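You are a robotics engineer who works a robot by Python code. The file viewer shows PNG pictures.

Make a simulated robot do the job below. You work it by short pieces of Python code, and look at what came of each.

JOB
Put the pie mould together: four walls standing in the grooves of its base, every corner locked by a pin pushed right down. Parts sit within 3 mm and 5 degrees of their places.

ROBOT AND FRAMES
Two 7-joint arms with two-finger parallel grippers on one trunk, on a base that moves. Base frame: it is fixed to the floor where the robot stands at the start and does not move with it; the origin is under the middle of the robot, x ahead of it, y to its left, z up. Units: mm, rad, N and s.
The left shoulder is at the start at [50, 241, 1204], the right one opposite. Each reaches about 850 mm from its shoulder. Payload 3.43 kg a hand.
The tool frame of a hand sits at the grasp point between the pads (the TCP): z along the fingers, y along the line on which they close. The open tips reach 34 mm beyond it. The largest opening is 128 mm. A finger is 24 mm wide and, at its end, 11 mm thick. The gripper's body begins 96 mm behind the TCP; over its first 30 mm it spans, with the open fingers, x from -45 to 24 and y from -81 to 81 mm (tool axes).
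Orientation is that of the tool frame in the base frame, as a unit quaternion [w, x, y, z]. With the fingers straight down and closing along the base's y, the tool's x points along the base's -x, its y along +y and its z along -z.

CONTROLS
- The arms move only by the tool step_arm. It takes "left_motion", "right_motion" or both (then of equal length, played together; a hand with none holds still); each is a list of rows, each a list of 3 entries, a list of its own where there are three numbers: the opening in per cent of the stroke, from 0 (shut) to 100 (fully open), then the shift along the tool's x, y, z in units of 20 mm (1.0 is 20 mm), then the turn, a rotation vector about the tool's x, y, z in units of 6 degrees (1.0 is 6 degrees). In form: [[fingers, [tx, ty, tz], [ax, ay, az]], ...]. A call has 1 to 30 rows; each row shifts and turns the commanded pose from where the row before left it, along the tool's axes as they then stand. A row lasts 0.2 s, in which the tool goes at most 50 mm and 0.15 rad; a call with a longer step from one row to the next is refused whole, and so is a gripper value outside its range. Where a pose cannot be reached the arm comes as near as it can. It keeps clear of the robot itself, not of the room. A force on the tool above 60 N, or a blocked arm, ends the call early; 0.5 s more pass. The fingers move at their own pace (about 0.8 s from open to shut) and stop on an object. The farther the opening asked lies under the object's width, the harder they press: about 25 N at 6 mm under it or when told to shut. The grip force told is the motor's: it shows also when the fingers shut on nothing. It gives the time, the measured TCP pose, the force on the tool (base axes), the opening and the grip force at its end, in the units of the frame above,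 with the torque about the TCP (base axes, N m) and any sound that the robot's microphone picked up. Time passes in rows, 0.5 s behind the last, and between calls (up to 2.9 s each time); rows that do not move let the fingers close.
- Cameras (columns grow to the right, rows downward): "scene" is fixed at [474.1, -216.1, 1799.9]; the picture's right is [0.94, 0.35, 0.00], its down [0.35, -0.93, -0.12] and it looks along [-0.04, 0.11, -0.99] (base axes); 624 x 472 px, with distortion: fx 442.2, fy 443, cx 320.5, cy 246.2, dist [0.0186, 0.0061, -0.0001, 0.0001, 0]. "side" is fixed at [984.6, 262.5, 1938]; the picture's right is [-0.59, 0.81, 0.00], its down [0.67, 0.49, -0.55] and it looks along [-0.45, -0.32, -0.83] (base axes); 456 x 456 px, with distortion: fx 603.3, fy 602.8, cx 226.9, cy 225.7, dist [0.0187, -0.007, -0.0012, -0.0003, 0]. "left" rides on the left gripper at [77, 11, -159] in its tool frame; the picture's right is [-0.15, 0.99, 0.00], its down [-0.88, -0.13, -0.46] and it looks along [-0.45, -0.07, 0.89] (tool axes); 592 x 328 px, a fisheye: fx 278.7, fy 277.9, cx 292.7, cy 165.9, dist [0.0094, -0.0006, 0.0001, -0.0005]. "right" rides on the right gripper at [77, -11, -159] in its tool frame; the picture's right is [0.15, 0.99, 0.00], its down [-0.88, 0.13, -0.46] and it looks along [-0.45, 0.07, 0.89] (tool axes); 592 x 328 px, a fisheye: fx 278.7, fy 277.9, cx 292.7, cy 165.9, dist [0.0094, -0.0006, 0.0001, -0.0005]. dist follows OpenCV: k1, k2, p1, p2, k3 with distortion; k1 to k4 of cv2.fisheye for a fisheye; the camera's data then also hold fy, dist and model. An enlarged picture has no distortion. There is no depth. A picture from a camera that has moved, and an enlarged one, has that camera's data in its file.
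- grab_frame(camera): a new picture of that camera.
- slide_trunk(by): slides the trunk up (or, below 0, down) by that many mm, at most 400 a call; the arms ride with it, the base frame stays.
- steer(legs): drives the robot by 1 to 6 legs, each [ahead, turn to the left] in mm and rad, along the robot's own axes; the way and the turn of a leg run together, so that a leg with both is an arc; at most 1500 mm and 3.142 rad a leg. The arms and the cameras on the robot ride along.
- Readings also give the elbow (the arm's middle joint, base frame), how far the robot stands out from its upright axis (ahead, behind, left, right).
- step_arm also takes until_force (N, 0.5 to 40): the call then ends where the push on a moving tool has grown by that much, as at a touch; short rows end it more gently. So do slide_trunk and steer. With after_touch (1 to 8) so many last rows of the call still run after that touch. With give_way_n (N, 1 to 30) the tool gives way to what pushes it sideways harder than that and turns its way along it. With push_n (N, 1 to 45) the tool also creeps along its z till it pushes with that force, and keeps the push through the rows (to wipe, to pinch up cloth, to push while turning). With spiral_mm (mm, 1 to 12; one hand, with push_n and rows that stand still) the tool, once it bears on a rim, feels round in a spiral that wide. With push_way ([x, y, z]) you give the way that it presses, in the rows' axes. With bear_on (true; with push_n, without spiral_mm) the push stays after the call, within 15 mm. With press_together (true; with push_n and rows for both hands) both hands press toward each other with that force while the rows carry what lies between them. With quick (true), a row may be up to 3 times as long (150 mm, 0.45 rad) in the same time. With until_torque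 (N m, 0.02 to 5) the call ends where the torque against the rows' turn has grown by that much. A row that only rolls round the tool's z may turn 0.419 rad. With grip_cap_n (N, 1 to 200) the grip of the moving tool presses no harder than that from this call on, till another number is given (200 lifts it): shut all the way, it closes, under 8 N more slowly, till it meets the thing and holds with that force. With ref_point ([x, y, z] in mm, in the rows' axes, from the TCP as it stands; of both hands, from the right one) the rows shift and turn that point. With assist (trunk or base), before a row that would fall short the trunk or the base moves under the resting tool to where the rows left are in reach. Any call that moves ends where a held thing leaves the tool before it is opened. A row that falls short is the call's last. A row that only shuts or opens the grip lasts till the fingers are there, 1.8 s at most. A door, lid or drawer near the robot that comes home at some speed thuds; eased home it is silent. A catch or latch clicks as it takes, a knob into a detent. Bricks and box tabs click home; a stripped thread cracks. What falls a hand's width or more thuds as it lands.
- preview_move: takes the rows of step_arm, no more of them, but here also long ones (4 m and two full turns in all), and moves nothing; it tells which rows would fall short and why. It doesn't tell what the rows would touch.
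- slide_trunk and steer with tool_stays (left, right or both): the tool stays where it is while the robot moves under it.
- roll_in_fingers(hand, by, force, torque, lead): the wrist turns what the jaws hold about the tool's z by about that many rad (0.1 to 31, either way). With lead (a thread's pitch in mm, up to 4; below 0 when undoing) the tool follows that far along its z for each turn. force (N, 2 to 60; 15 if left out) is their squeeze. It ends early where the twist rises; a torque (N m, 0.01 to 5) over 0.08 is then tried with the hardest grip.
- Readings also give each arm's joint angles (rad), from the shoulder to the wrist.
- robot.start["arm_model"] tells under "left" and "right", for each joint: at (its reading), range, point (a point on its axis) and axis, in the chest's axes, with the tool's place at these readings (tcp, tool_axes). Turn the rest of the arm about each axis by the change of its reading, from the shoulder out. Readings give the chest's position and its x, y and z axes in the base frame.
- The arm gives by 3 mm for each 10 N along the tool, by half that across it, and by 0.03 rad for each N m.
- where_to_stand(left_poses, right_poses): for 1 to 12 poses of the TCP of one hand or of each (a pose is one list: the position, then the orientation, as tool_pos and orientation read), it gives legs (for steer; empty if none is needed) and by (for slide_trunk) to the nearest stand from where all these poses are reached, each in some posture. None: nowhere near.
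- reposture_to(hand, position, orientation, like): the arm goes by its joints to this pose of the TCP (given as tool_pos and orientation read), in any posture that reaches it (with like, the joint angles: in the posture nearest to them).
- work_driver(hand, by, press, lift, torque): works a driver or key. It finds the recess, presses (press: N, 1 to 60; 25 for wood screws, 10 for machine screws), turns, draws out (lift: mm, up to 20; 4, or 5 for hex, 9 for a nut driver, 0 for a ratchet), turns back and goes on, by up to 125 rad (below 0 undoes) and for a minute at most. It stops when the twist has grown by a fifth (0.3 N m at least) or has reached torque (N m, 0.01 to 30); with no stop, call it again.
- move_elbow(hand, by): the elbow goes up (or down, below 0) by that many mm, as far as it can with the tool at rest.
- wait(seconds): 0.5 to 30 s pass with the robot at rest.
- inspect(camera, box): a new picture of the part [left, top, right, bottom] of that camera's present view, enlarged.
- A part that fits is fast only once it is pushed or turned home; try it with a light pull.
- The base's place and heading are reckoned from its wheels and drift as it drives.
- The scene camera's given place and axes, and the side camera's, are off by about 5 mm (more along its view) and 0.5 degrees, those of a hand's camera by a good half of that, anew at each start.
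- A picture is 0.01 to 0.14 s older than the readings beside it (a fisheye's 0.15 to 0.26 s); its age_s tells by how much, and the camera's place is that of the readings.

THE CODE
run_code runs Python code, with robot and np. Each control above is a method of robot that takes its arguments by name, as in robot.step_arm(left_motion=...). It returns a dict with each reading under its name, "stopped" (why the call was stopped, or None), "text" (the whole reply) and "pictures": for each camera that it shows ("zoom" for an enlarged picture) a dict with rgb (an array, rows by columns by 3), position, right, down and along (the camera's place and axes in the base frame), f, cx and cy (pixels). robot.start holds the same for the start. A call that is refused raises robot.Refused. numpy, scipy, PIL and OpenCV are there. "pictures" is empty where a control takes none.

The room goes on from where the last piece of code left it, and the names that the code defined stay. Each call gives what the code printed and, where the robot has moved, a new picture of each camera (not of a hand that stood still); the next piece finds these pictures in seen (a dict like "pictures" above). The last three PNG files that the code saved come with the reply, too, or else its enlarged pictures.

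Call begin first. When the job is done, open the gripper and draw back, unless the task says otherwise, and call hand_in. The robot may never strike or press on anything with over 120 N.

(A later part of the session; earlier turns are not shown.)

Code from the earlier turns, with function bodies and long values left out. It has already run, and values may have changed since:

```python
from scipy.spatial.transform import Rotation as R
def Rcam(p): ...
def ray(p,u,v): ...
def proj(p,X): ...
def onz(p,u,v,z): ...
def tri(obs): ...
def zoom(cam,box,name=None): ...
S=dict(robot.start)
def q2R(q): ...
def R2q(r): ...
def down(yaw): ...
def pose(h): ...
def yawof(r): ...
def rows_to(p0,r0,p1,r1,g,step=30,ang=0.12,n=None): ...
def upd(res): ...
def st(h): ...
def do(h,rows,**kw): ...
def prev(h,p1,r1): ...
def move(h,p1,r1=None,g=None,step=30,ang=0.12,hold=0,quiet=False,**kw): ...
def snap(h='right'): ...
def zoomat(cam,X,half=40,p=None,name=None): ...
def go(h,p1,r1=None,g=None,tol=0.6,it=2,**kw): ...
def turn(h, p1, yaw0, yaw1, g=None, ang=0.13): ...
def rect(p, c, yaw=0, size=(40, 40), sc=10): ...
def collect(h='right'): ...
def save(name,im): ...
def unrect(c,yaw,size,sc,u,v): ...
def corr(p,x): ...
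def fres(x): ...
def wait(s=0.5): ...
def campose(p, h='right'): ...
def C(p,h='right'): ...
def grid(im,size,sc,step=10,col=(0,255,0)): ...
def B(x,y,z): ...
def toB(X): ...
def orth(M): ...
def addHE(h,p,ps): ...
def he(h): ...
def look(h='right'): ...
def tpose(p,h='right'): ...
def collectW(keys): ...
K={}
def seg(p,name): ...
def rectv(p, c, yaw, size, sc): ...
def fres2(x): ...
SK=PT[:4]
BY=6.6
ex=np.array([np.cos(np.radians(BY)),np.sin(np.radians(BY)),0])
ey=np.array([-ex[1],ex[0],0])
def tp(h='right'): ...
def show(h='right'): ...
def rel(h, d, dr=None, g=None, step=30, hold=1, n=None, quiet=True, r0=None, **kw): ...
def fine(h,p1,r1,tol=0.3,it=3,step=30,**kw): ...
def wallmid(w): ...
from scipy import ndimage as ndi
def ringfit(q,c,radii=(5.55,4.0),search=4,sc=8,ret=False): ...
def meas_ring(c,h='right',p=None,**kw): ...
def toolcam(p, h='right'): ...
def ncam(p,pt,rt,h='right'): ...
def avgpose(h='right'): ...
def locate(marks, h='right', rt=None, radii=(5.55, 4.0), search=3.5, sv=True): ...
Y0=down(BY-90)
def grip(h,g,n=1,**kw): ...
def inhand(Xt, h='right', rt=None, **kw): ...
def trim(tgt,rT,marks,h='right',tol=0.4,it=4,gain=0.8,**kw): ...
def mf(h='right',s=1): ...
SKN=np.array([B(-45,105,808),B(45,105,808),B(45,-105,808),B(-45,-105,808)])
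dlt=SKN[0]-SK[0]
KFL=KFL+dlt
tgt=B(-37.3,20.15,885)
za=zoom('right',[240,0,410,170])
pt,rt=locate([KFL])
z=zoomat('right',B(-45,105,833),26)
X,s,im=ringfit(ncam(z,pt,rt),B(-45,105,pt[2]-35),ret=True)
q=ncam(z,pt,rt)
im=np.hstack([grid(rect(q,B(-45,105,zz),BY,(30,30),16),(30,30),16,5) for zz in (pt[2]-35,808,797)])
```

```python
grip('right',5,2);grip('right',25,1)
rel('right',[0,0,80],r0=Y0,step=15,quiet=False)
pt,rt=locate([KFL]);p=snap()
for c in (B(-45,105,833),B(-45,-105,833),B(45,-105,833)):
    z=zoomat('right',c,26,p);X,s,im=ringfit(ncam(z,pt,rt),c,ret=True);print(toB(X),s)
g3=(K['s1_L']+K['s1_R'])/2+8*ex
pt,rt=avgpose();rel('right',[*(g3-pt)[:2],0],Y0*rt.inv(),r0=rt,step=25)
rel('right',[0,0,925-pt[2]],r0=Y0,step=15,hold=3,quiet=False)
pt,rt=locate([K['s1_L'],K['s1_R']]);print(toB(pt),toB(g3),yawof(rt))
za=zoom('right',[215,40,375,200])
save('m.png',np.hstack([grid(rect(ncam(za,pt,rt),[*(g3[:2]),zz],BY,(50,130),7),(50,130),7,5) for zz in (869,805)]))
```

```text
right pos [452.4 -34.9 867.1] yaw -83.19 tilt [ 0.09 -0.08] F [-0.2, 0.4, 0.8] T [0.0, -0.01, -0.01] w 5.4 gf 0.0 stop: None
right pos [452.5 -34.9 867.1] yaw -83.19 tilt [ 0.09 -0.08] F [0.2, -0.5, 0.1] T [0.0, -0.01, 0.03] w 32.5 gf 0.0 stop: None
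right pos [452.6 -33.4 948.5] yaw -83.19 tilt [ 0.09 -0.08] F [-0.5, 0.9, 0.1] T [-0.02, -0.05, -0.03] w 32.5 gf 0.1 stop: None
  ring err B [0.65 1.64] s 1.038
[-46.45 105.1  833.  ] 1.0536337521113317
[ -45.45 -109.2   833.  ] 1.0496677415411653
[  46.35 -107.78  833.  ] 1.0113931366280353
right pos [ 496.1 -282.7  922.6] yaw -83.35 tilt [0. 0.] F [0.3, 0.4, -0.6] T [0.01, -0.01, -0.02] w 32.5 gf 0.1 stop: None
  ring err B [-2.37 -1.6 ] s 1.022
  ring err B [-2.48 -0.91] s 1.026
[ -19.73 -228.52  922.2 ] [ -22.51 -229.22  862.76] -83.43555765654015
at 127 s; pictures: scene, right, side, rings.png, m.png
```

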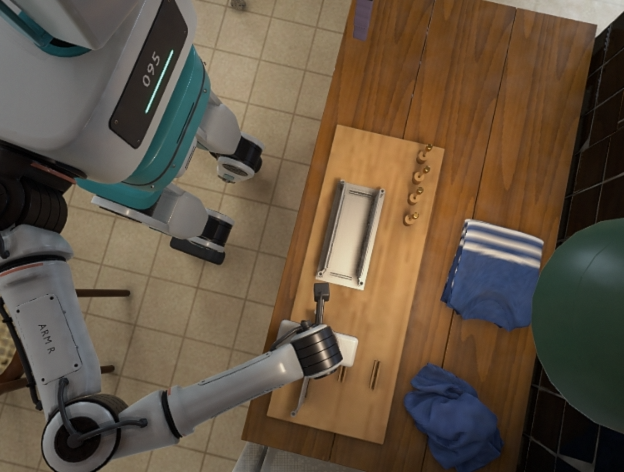

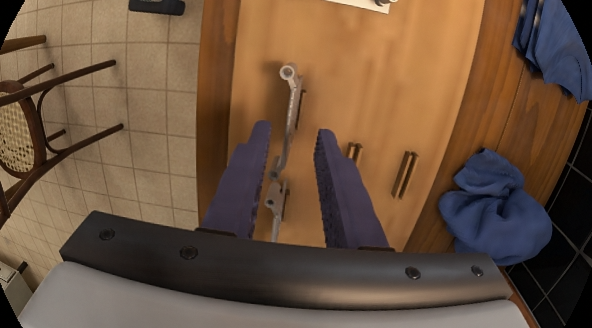

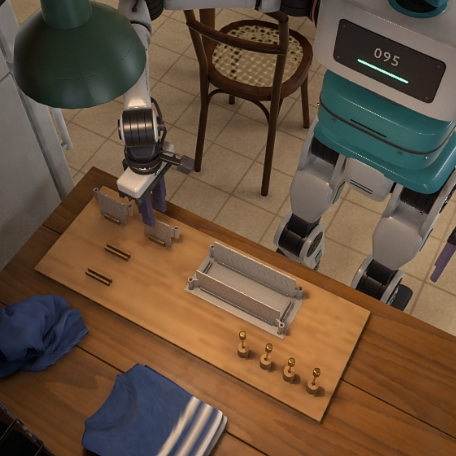

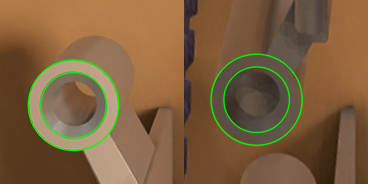

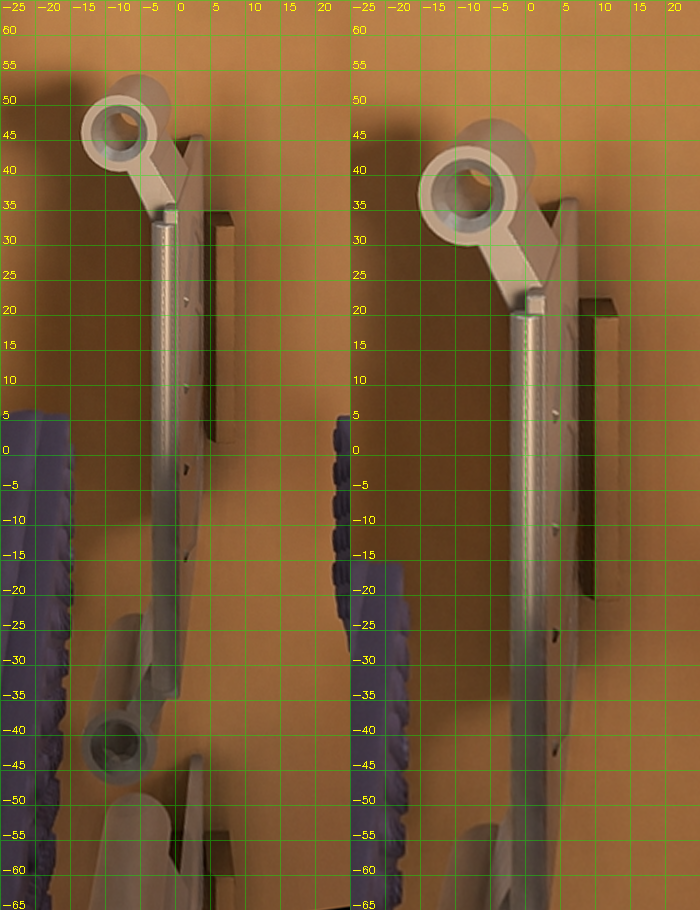

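```python
g3b=g3+5.5*ex
rel('right',[*(g3b-pt)[:2],0],Y0*rt.inv(),r0=rt)
rel('right',[0,0,866-pt[2]],r0=Y0,step=10,until_force=8,quiet=False)
pt,rt=locate([K['s1_L']]);print(toB(pt),toB(g3b),yawof(rt))
if abs((g3b-pt)@ex)>0.7: rel('right',((g3b-pt)@ex)*ex*0.8,r0=rt)
grip('right',14);grip('right',7);grip('right',0,3)
rel('right',[0,0,15],r0=Y0,step=4,hold=3,quiet=False)
rel('right',[0,0,100],r0=Y0,step=15,hold=3,quiet=False)
kt,s=inhand([45,-8,3]);print(kt,s)
z=zoom('right',[245,40,345,140]);save('z.png',z['rgb'])
```

```text
right pos [ 497.7 -283.2  866.3] yaw -83.35 tilt [0. 0.] F [-0.4, -0.4, 0.3] T [0.0, 0.0, -0.02] w 32.5 gf 0.0 stop: None
  ring err B [-2.36 -1.07] s 1.017
[ -18.61 -230.29  866.11] [ -17.01 -229.22  862.76] -83.46120809955492
right pos [ 499.2 -283.1  866.3] yaw -83.35 tilt [0. 0.] F [-0.4, -0.1, -1.0] T [0.02, 0.01, -0.02] w 17.5 gf 0.1 stop: None
right pos [ 499.2 -283.   866.3] yaw -83.35 tilt [0. 0.] F [0.1, -0.3, 0.3] T [-0.01, 0.0, 0.04] w 8.9 gf 0.1 stop: None
right pos [ 499.5 -283.   866.3] yaw -83.35 tilt [0.16 0.01] F [1.9, 0.0, -0.7] T [0.0, -0.06, 0.0] w 1.6 gf 25.0 stop: None
right pos [ 498.3 -282.   880.8] yaw -83.35 tilt [0. 0.] F [-0.2, 0.0, -0.4] T [-0.01, 0.02, 0.02] w 1.6 gf 25.1 stop: None
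right pos [ 499.6 -282.6  981.3] yaw -83.35 tilt [0. 0.] F [-1.0, -0.8, -0.6] T [-0.01, 0.0, 0.02] w 1.6 gf 25.1 stop: None
[46.03 -7.74  3.  ] 1.027891218569493
at 137 s; pictures: scene, right, side, rings.png, inhand.png, z.png
```

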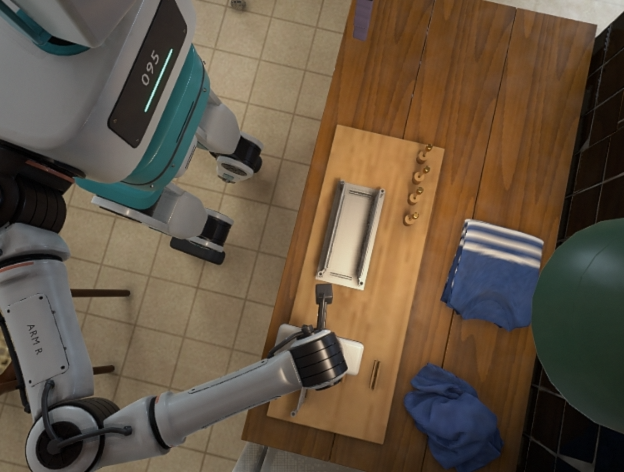

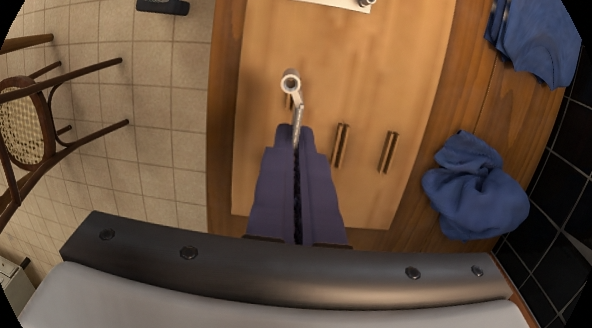

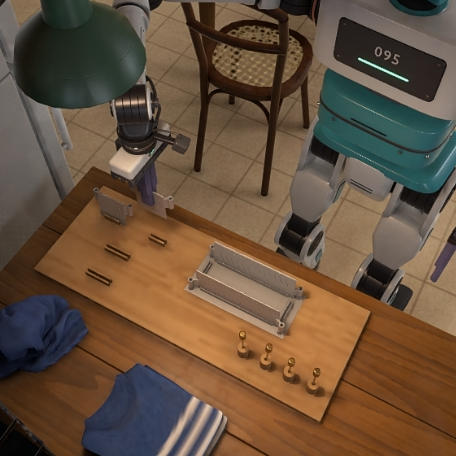

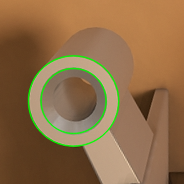

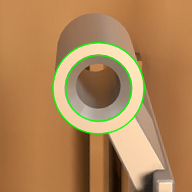

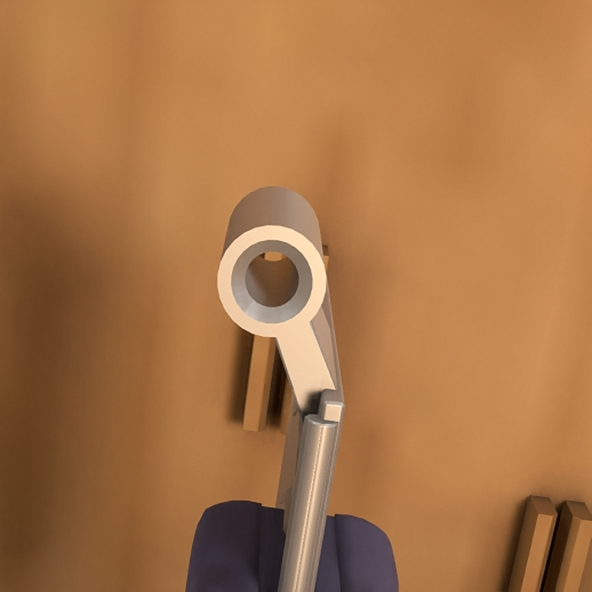

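```python
Y90=down(BY-180)
turn('right',B(0,125,981),BY-90,BY-180,ang=0.08)
pt,rt=avgpose();rel('right',B(-5,135,930)-pt,Y90*rt.inv(),r0=rt,step=15,hold=3,until_force=5,quiet=False)
pt,rt=locate([KFL]);print(toB(pt),yawof(rt))
za=zoom('right',[240,20,400,180]);q=ncam(za,pt,rt)
save('m.png',np.vstack([grid(rect(q,B(0,105,zz),BY,(130,50),8),(130,50),8,5) for zz in (871,834,806,797)]))
```

```text
right pos [472.2  81.2 929.5] yaw -173.00 tilt [-0.11 -0.12] F [-0.5, -0.4, -0.8] T [0.02, 0.01, 0.02] w 1.6 gf 24.6 stop: None
  ring err B [-0.75 -0.61] s 1.030
[ -3.55 134.27 929.19] -173.04245357187037
at 144 s; pictures: scene, right, side, rings.png, m.png
```

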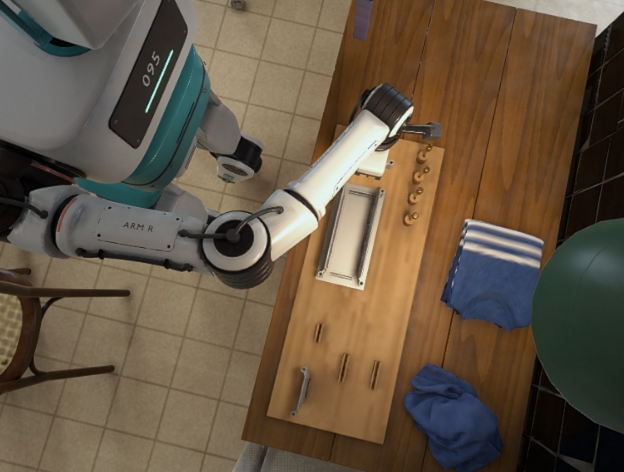

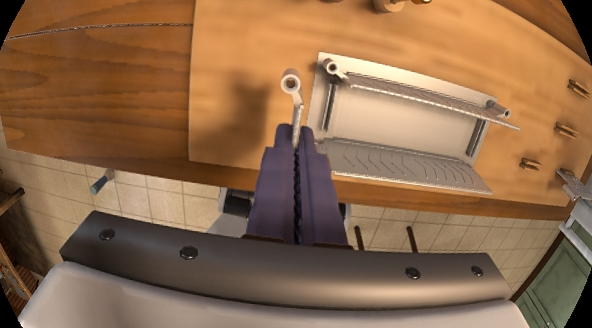

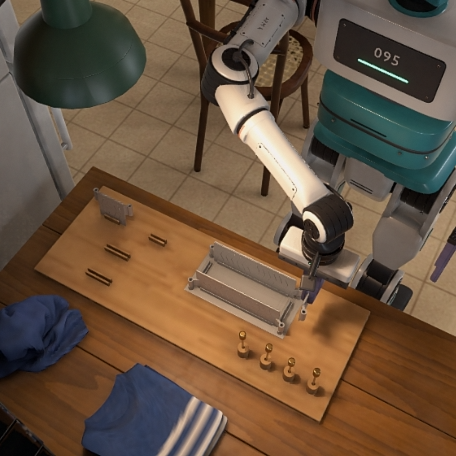

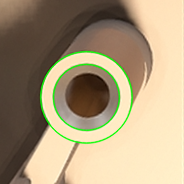

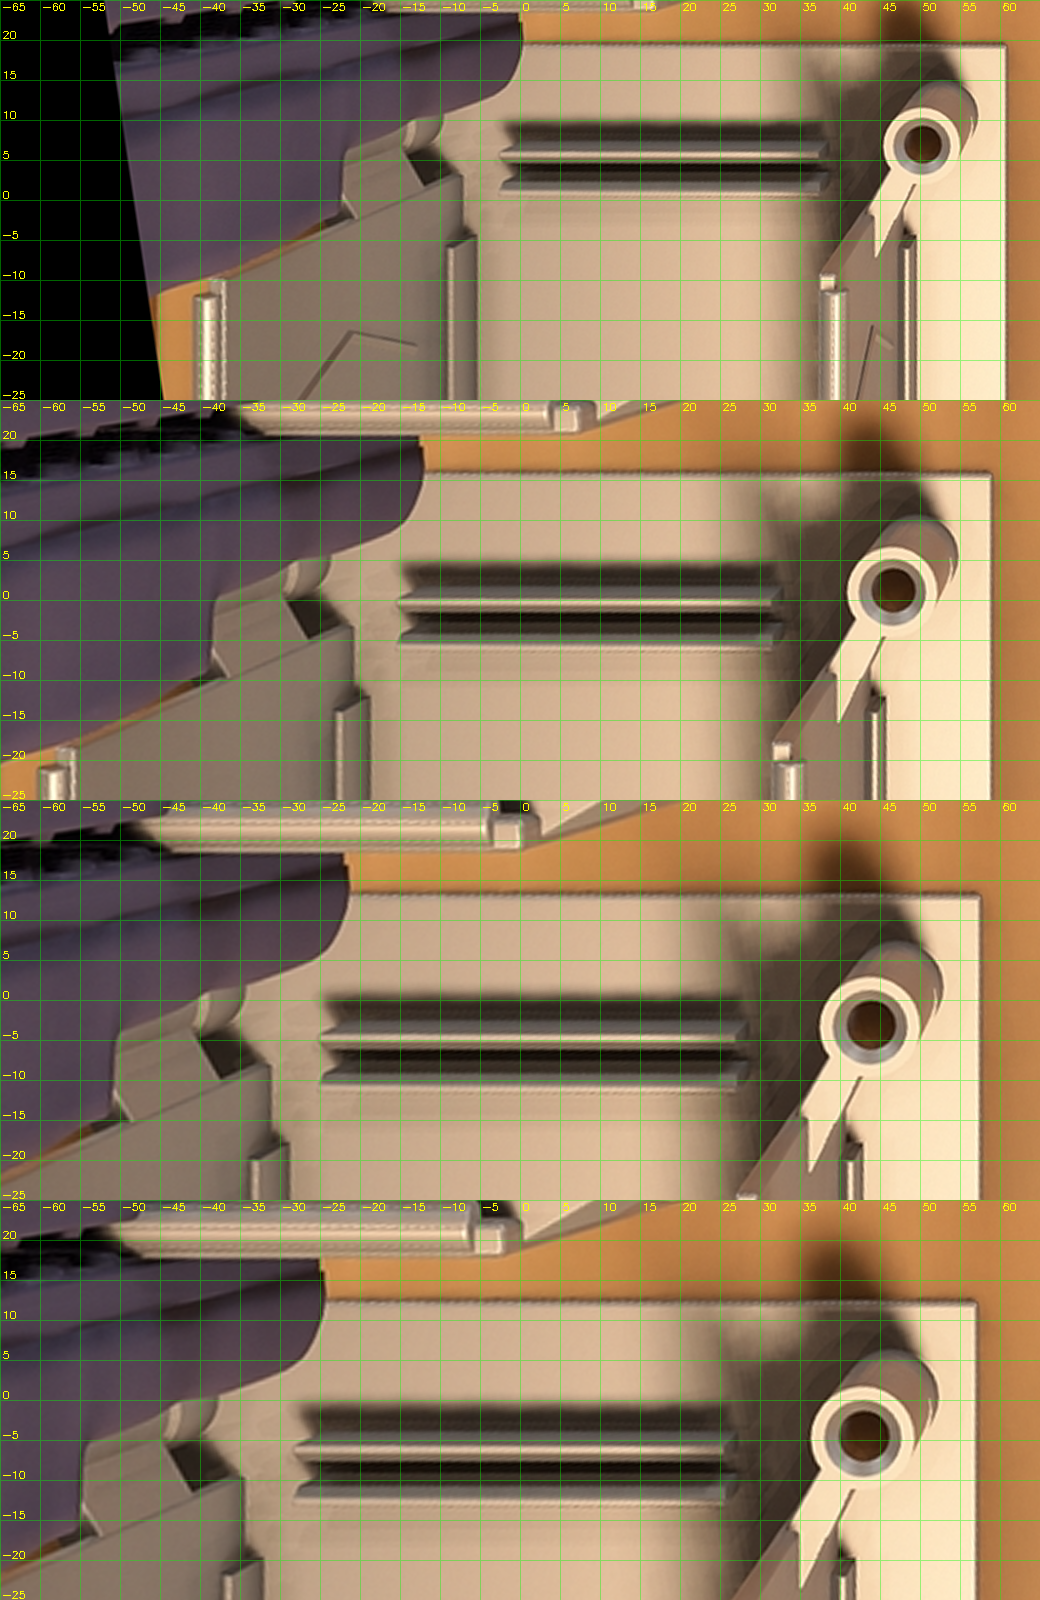

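```python
def plate_edges(q,sx,sy,xr=(50,55),yr=(108,115)):
    # returns measured minus nominal of the plate's x and y edges near corner (sx,sy)
    sc=10;c=(sx*52,sy*112)
    im=rect(q,B(*c,797),BY,(30,30),sc).astype(float);ratio=(im[...,2]+1)/(im[...,0]+1)
    xs=c[0]+(np.arange(300)-150)/sc;ys=c[1]-(np.arange(300)-150)/sc
    def edge(prof,co,nom):
        d=np.abs(ndi.gaussian_filter1d(prof,2,order=1));m=np.abs(co-nom)<4;d=d*m;i=np.argmax(d);w=d[i-3:i+4];return (co[i-3:i+4]*w).sum()/w.sum()-nom
    my=(sy*ys>yr[0])&(sy*ys<yr[1]);mx=(sx*xs>xr[0]-3)&(sx*xs<xr[1]-1)
    return edge(ratio[my].mean(0),xs,sx*56.2),edge(ratio[:,mx].mean(1),ys,sy*117.0),im.astype(np.uint8)
def locp(sx,sy,h='right'):
    pt,rt=avgpose(h);z=zoomat(h,B(sx*50,sy*110,797),26)
    a,b,im=plate_edges(ncam(z,pt,rt,h),sx,sy);save('edge.png',grid(im,(30,30),10,5))
    pt=pt-a*ex-b*ey;print('  plate err %.2f %.2f'%(a,b),'at',toB(pt),'yaw %.2f'%yawof(rt),'tilt',np.degrees(rt.apply([0,0,1])[:2]));return pt,rt
pt,rt=locp(1,1)
tgt=B(-1.0,97.3,950)
rel('right',[0,0,25],r0=rt)
rel('right',[*(tgt-pt)[:2],0],Y90*rt.inv(),r0=rt,step=10,hold=2)
pt,rt=locp(1,1)
rel('right',[*(tgt-pt)[:2]*0.8,0],R.from_rotvec((Y90*rt.inv()).as_rotvec()*0.6),r0=rt,hold=2)
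pt,rt=locp(1,1)
za=zoom('right',[245,20,365,140]);q=ncam(za,pt,rt)
save('m.png',np.vstack([grid(rect(q,B(20,100,zz),BY,(90,40),10),(90,40),10,5) for zz in (pt[2]-3,pt[2]-72,806)]))
```

```text
plate err 0.29 -0.20 at [ -4.59 133.85 929.19] yaw -173.04 tilt [-0.06 -0.02]
  plate err 0.41 -0.27 at [ -0.4   97.99 954.17] yaw -173.54 tilt [-0.05  0.09]
  plate err -0.50 -0.21 at [ -0.01  96.81 956.41] yaw -173.57 tilt [-0.11  0.08]
at 147 s; pictures: scene, right, side, edge.png, m.png
```

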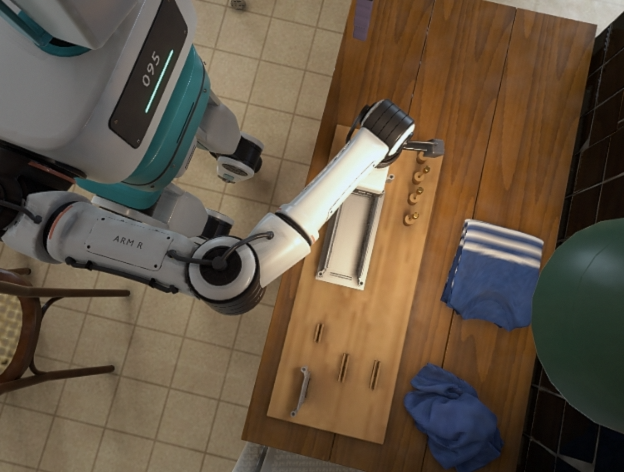

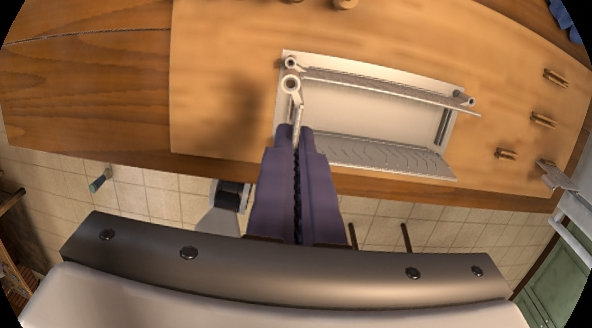

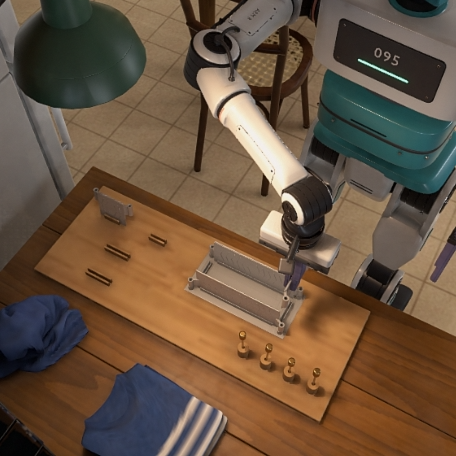

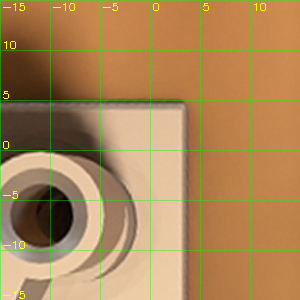

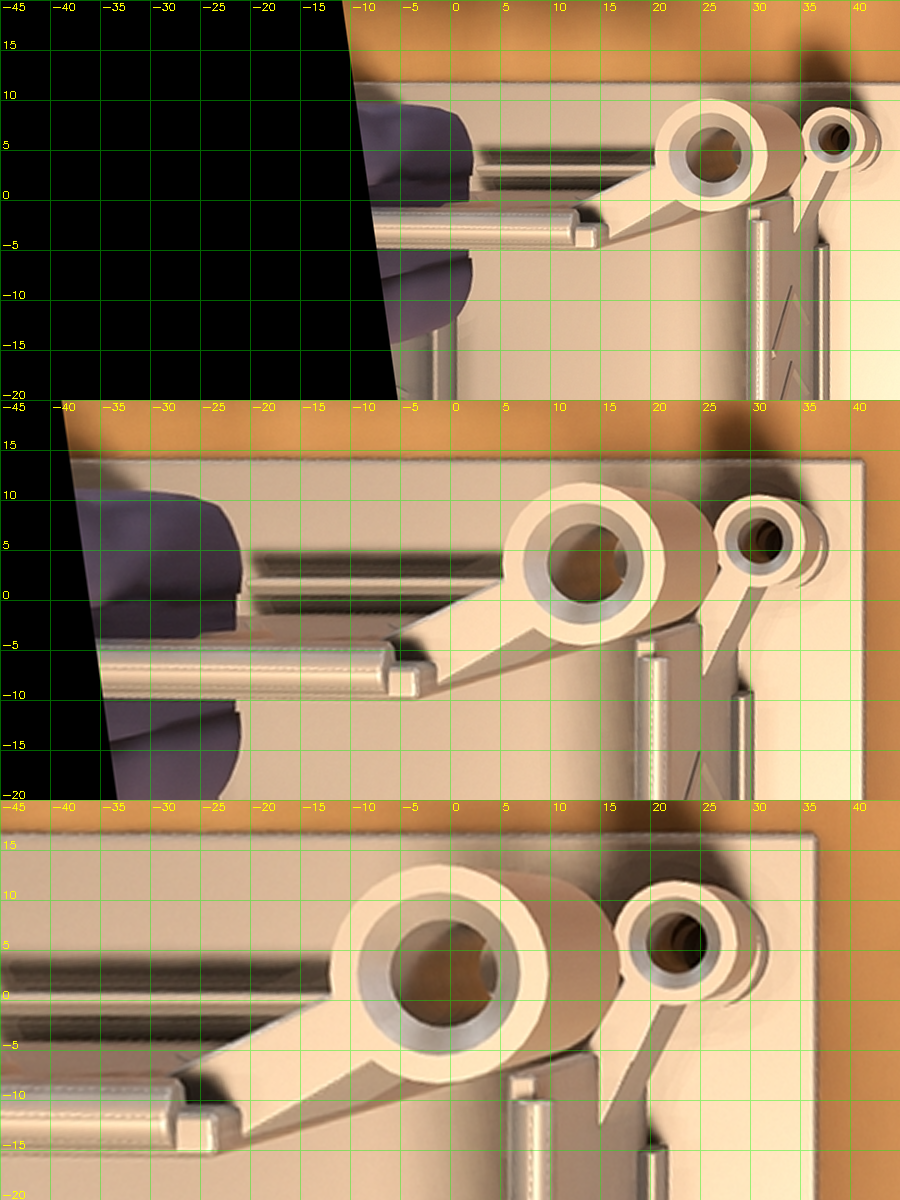

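```python
def trimp(tgt,rT,sx,sy,tol=0.45,it=3,gain=0.7,h='right'):
    for i in range(it+1):
        pt,rt=locp(sx,sy,h);d=np.array(tgt)-pt;d[2]=0;dr=(rT*rt.inv()).as_rotvec()
        if (np.linalg.norm(d)<tol and np.degrees(np.linalg.norm(dr))<0.45) or i==it: break
        if np.degrees(abs(dr[2]))<0.35: dr[2]=0
        rel(h,d*gain,R.from_rotvec(dr*0.5),r0=rt,hold=2)
    return pt,rt
rel('right',-0.9*ex+1.0*ey,r0=rt)
rel('right',[0,0,885-pt[2]+1],r0=rt,step=3,hold=3,until_force=2.5,quiet=False)
pt,rt=trimp(B(-1.0,97.3,885),Y90,1,1)
za=zoom('right',[245,20,365,140]);q=ncam(za,pt,rt)
save('m.png',np.vstack([grid(rect(q,B(20,100,zz),BY,(90,40),10),(90,40),10,5) for zz in (pt[2]-3,806)]))
```

```text
right pos [479.4  45.9 886.1] yaw -173.46 tilt [0. 0.] F [-0.3, 0.3, -0.7] T [-0.03, -0.01, -0.03] w 1.6 gf 25.0 stop: None
  plate err 0.00 0.09 at [ -1.44  97.23 885.74] yaw -173.51 tilt [-0.13  0.05]
at 153 s; pictures: scene, right, side, edge.png, m.png
```

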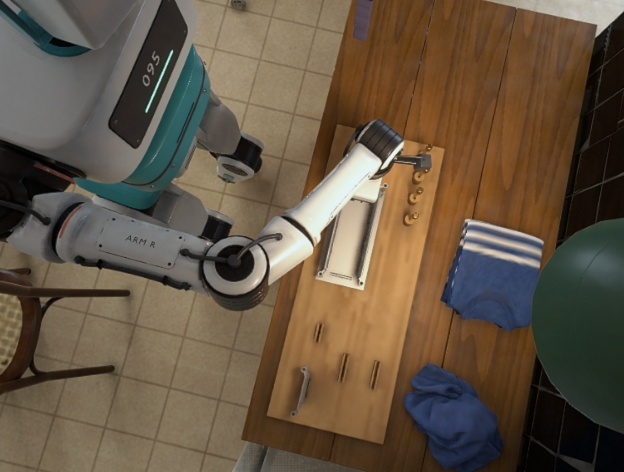

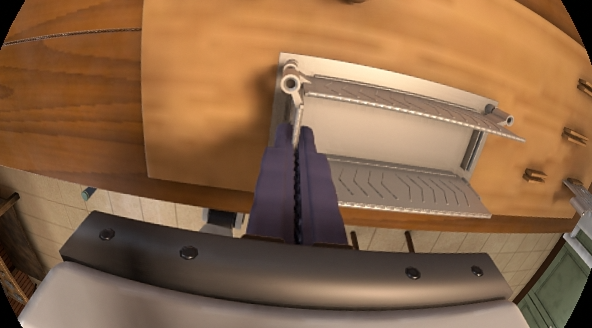

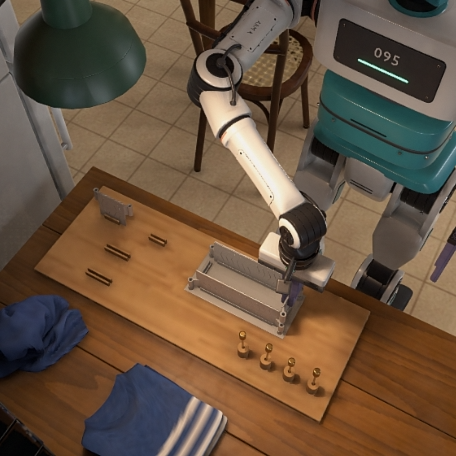

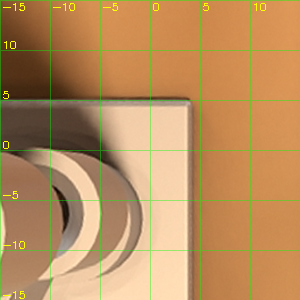

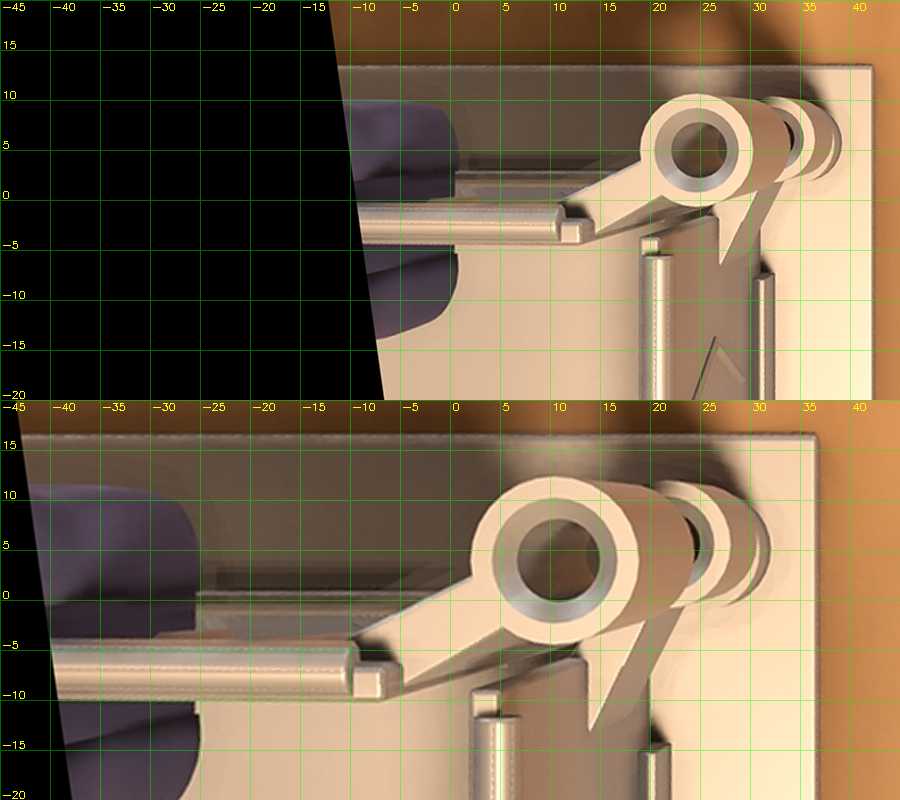

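```python
rel('right',0.3*ex+[0,0,-24],r0=rt,step=1.,hold=0,until_force=7,quiet=False)
mf();pt,rt=locp(1,1)
za=zoom('right',[245,20,365,140]);q=ncam(za,pt,rt)
save('m.png',np.vstack([grid(rect(q,B(20,100,zz),BY,(90,40),10),(90,40),10,5) for zz in (pt[2]-3,834,808)]))
z=zoom('side',[245,260,325,340]);save('s.png',z['rgb'])
```

```text
right pos [480.   46.  879.8] yaw -173.58 tilt [0.11 0.01] F [-0.1, 0.3, -0.3] T [-0.02, -0.06, 0.0] w 1.6 gf 25.4 stop: stopped in row 11 (right hand): the force on the tool changed by as much as was asked; the commanded pose now lies on the row's line, as far along as the tool got
mean F [-0.08, -0.29, 0.58] B [-0.11 -0.28] T [0.0, 0.01, -0.03]
  plate err 0.79 -0.19 at [ -2.03  98.56 879.35] yaw -173.71 tilt [0.02 0.08]
at 157 s; pictures: scene, right, side, edge.png, m.png, s.png
```

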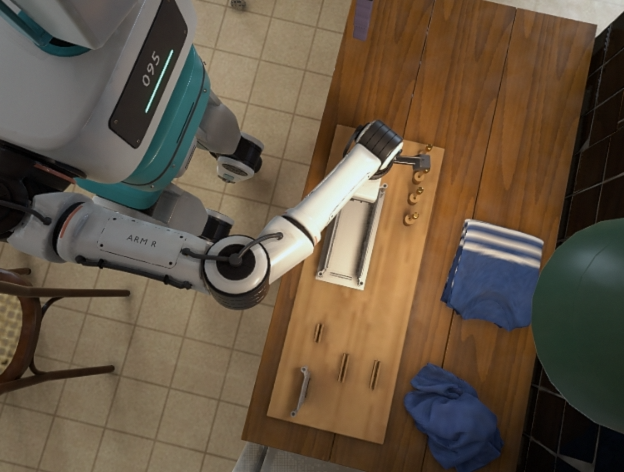

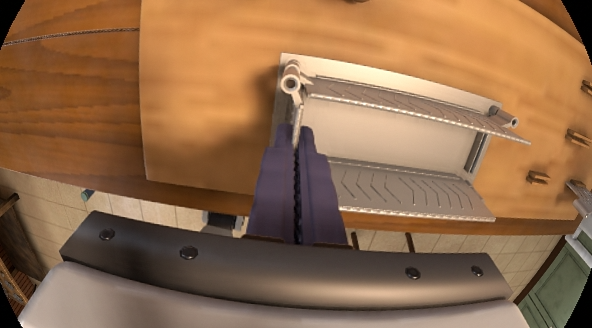

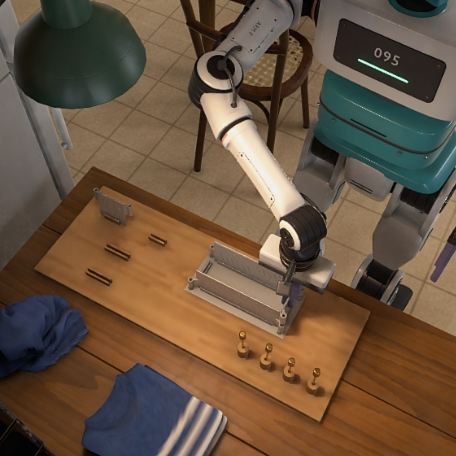

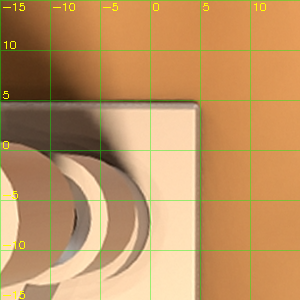

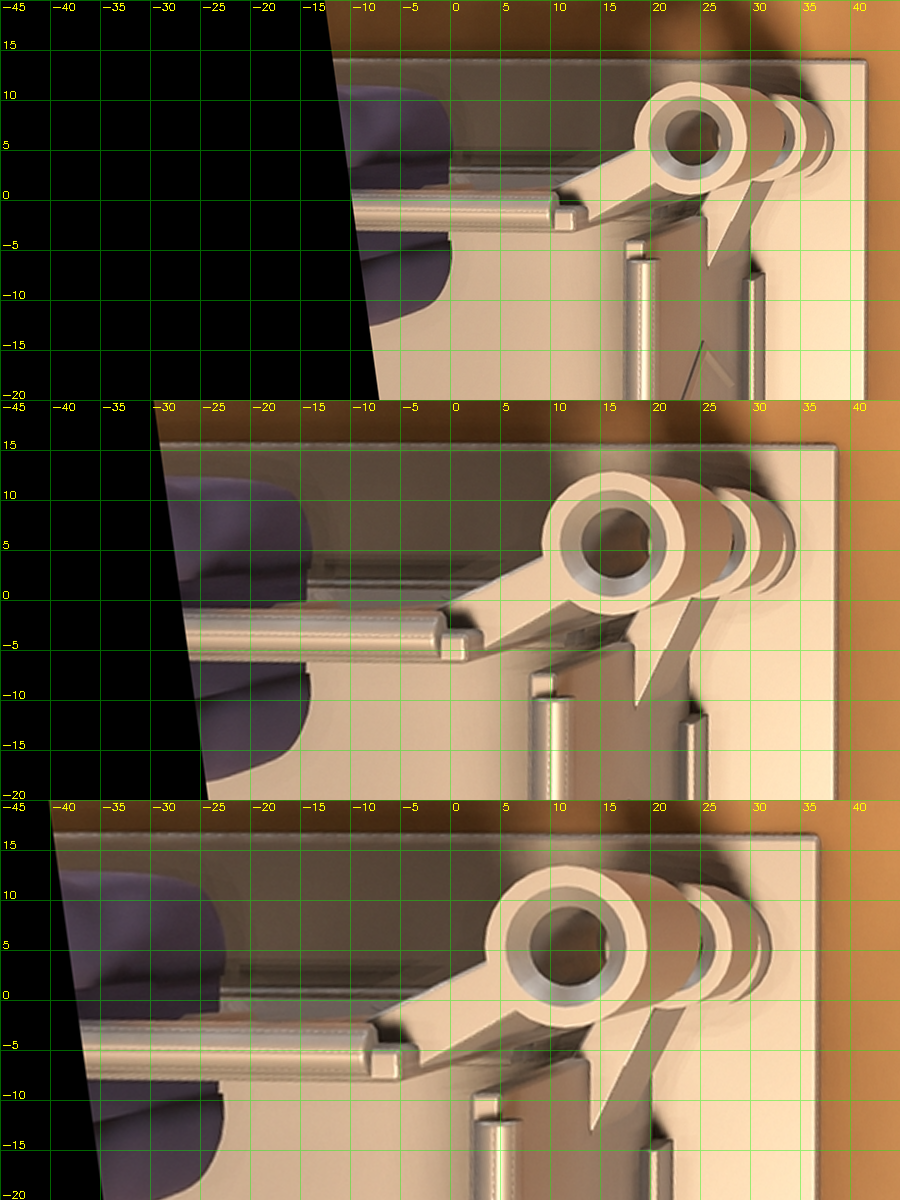

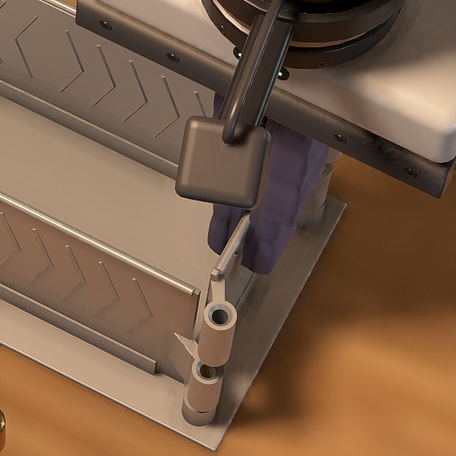

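```python
rel('right',0.9*ex-1.3*ey+[0,0,1],r0=rt,hold=2);pt,rt=locp(1,1)
d=B(-1.0,97.1,0)-pt;d[2]=0
if np.linalg.norm(d)>0.5: rel('right',d*0.7,r0=rt,hold=2);pt,rt=locp(1,1)
rel('right',[0,0,-19],r0=rt,step=1.,hold=0,until_force=7,quiet=False)
mf();pt,rt=locp(1,1)
za=zoom('right',[245,20,365,140]);q=ncam(za,pt,rt)
save('m.png',np.vstack([grid(rect(q,B(20,100,zz),BY,(90,40),10),(90,40),10,5) for zz in (pt[2]-3,834,808)]))
z=zoom('side',[245,260,325,340]);save('s.png',z['rgb'])
```

```text
plate err -0.51 -0.57 at [ -1.54  97.22 880.26] yaw -173.59 tilt [-0.08  0.07]
  plate err -0.82 -0.18 at [ -0.67  97.43 880.92] yaw -173.50 tilt [-0.06  0.13]
right pos [480.   45.6 868.5] yaw -173.46 tilt [0.11 0.01] F [-0.8, -0.9, -0.1] T [-0.05, -0.02, 0.03] w 1.6 gf 24.8 stop: stopped in row 16 (right hand): the force on the tool changed by as much as was asked; the commanded pose now lies on the row's line, as far along as the tool got
mean F [0.15, -1.3, 0.48] B [-0.   -1.31] T [-0.12, -0.07, 0.02]
  plate err -0.49 0.18 at [  0.04  96.99 868.67] yaw -173.55 tilt [ 0.01 -0.11]
at 163 s; pictures: scene, right, side, edge.png, m.png, s.png
```

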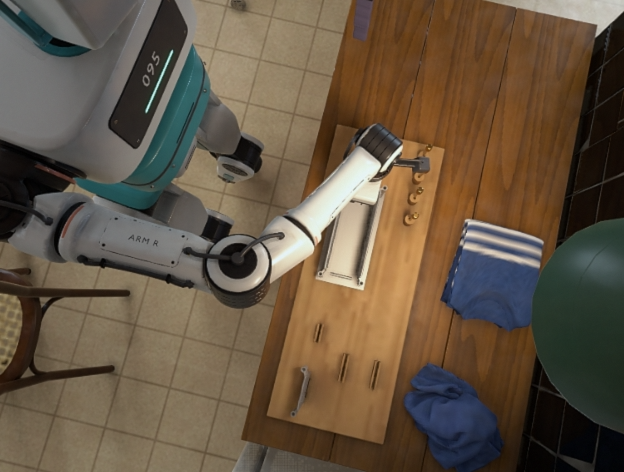

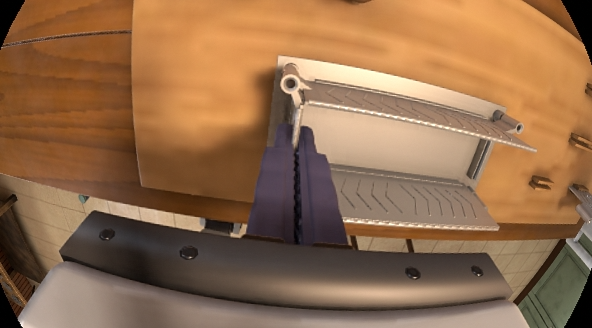

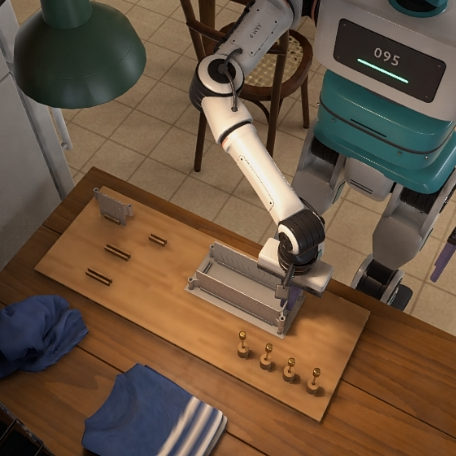

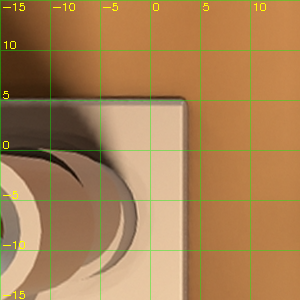

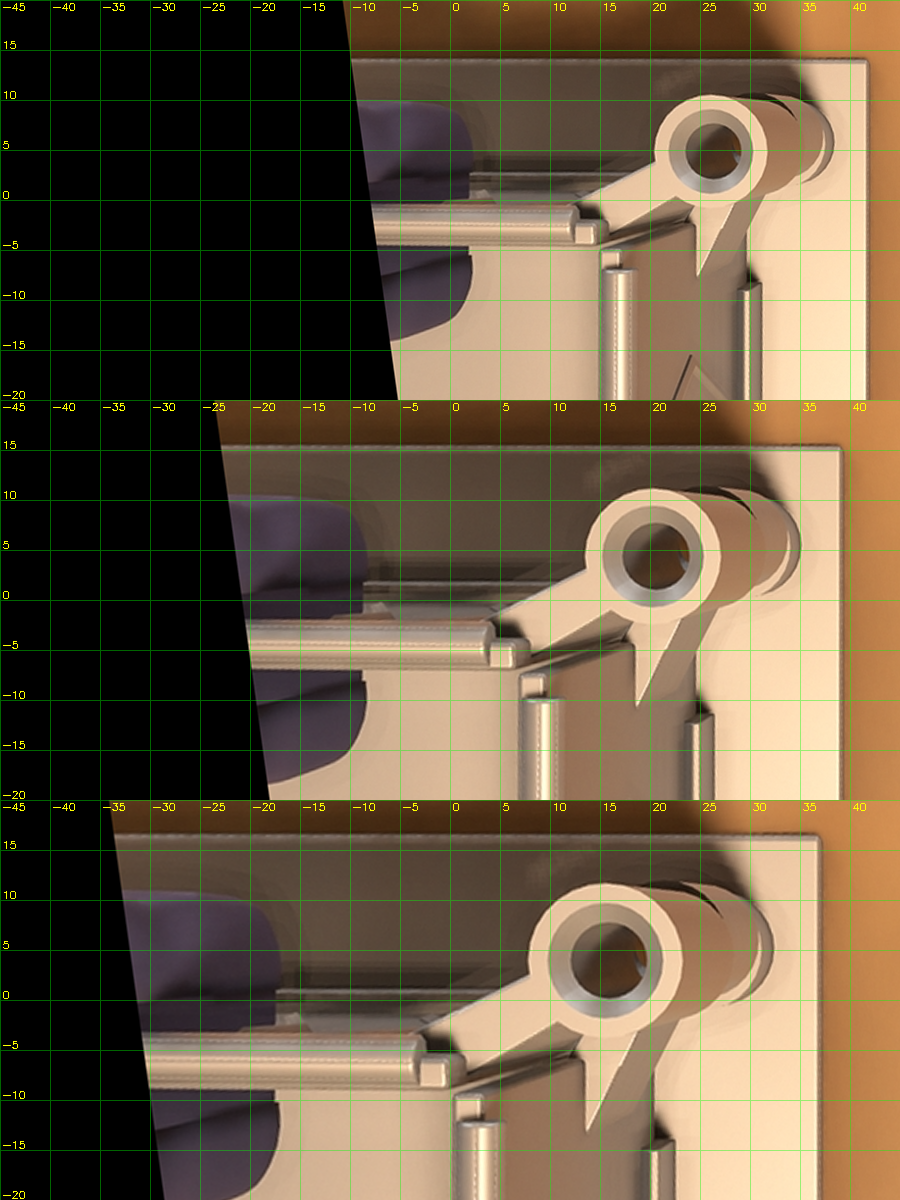

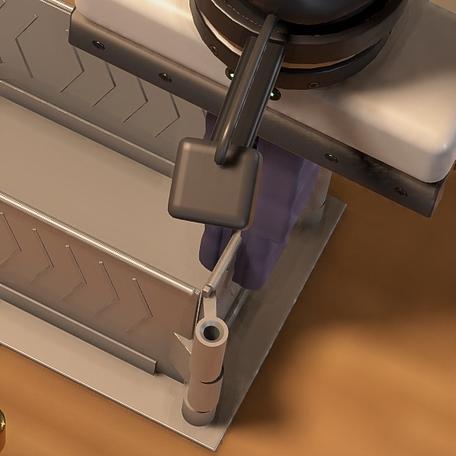

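```python
rel('right',-0.8*ex-0.2*ey+[0,0,0.7],r0=rt,hold=2);pt,rt=locp(1,1)
for i in range(3):
    e=-1.0-toB(pt)[0]
    if abs(e)<0.35:break
    rel('right',0.7*e*ex,r0=rt,hold=2);pt,rt=locp(1,1)
mf()
za=zoom('right',[245,20,365,140]);q=ncam(za,pt,rt)
save('m.png',np.vstack([grid(rect(q,B(20,100,zz),BY,(90,40),10),(90,40),10,5) for zz in (pt[2]-3,808)]))
```

```text
plate err -0.50 -0.39 at [ -1.09  97.1  868.35] yaw -173.40 tilt [ 0.15 -0.21]
mean F [0.88, -1.91, -0.06] B [ 0.65 -2.  ] T [-0.13, -0.09, 0.05]
at 164 s; pictures: scene, side, edge.png, m.png
```

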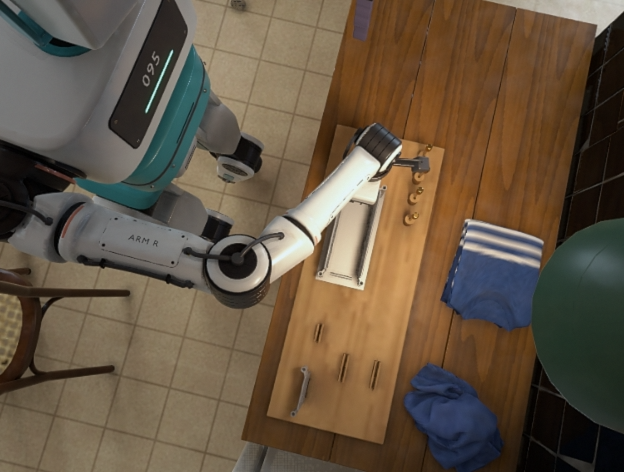

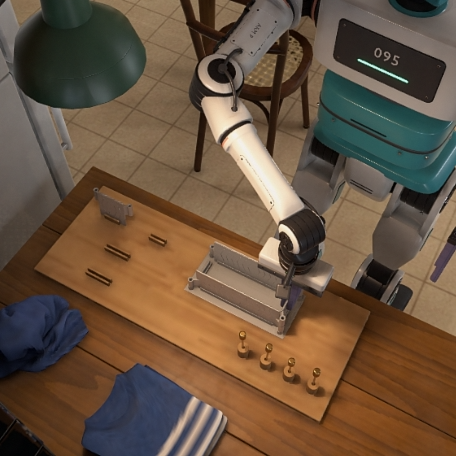

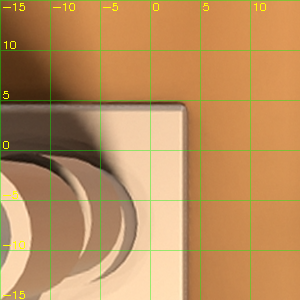

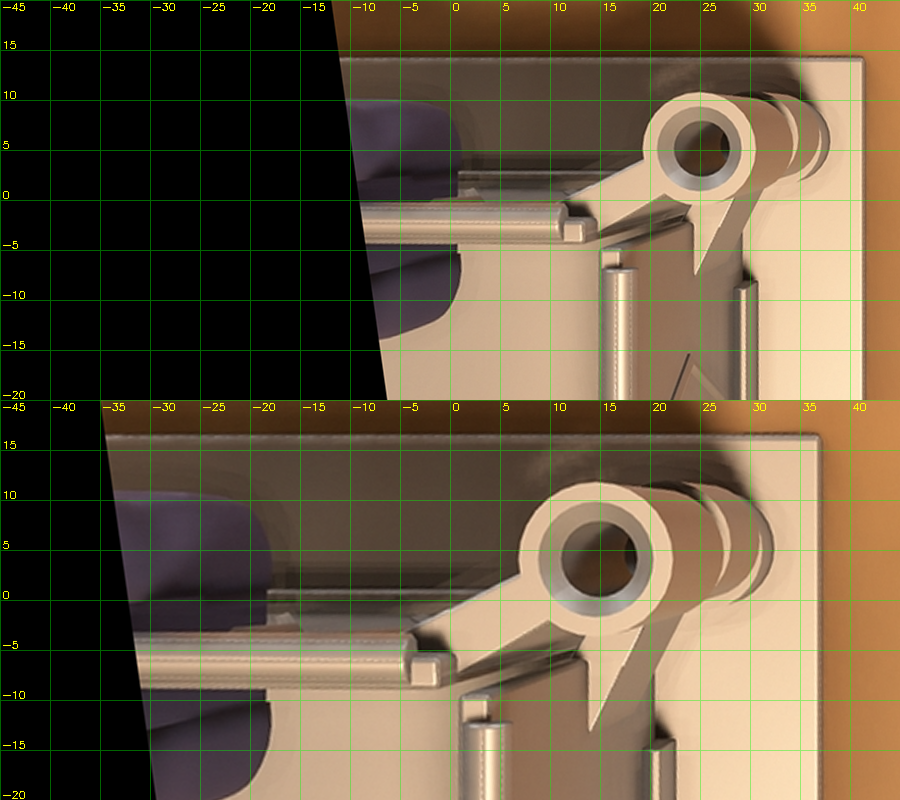

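```python
grip('right',5,2);grip('right',25,1)
rel('right',[0,0,75],r0=Y90,step=15,quiet=False)
pt,rt=locp(1,1);p=snap()
for c in (B(45,105,865.5),B(-45,105,865.5)):
    z=zoomat('right',c,26,p);X,s,im=ringfit(ncam(z,pt,rt),c,ret=True);print(toB(X),s)
g4=(K['s2_L']+K['s2_R'])/2+8*ex
rel('right',[0,0,30],r0=Y90)
turn('right',[g4[0],g4[1],973],BY-180,BY-90)
pt,rt=avgpose();rel('right',[*(g4+4*ex-pt)[:2],925-pt[2]],Y0*rt.inv(),r0=rt,step=15,hold=3,quiet=False)
print(S['right_elbow'])
pt,rt=locate([K['s2_L'],K['s2_R']]);print(toB(pt),toB(g4),yawof(rt))
za=zoom('right',[215,40,375,200])
save('m.png',np.hstack([grid(rect(ncam(za,pt,rt),[*(g4[:2]),zz],BY,(50,130),7),(50,130),7,5) for zz in (869,805)]))
```

```text
right pos [478.7  46.3 868.2] yaw -173.58 tilt [ 0.01 -0.11] F [0.1, 0.4, 0.8] T [0.03, -0.03, -0.01] w 6.6 gf 0.1 stop: None
right pos [478.7  46.2 868.1] yaw -173.58 tilt [ 0.01 -0.11] F [-0.5, -0.1, -0.5] T [-0.04, 0.01, 0.0] w 31.8 gf 0.0 stop: None
right pos [481.2  44.2 942.7] yaw -173.58 tilt [0. 0.] F [-0.3, 0.1, 0.0] T [0.01, 0.01, 0.02] w 31.8 gf 0.1 stop: None
  plate err 1.31 -0.18 at [ -2.21  95.92 943.32] yaw -173.45 tilt [ 0.06 -0.1 ]
[ 44.91 105.35 865.5 ] 1.0247866143027369
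[-45.67 105.71 865.5 ] 1.0238432093758607
right pos [ 513.2 -400.1  923.8] yaw -83.27 tilt [-0.08 -0.09] F [0.1, 0.8, 0.1] T [0.04, -0.01, -0.01] w 31.8 gf 0.0 stop: None
[233.4, -491.9, 1212.0]
  ring err B [-1.86 -0.83] s 1.023
  ring err B [-1.85 -0.16] s 1.022
[ -16.56 -348.96  924.41] [ -22.68 -349.91  862.7 ] -83.32324601001112
at 173 s; pictures: scene, right, side, edge.png, rings.png, m.png
```

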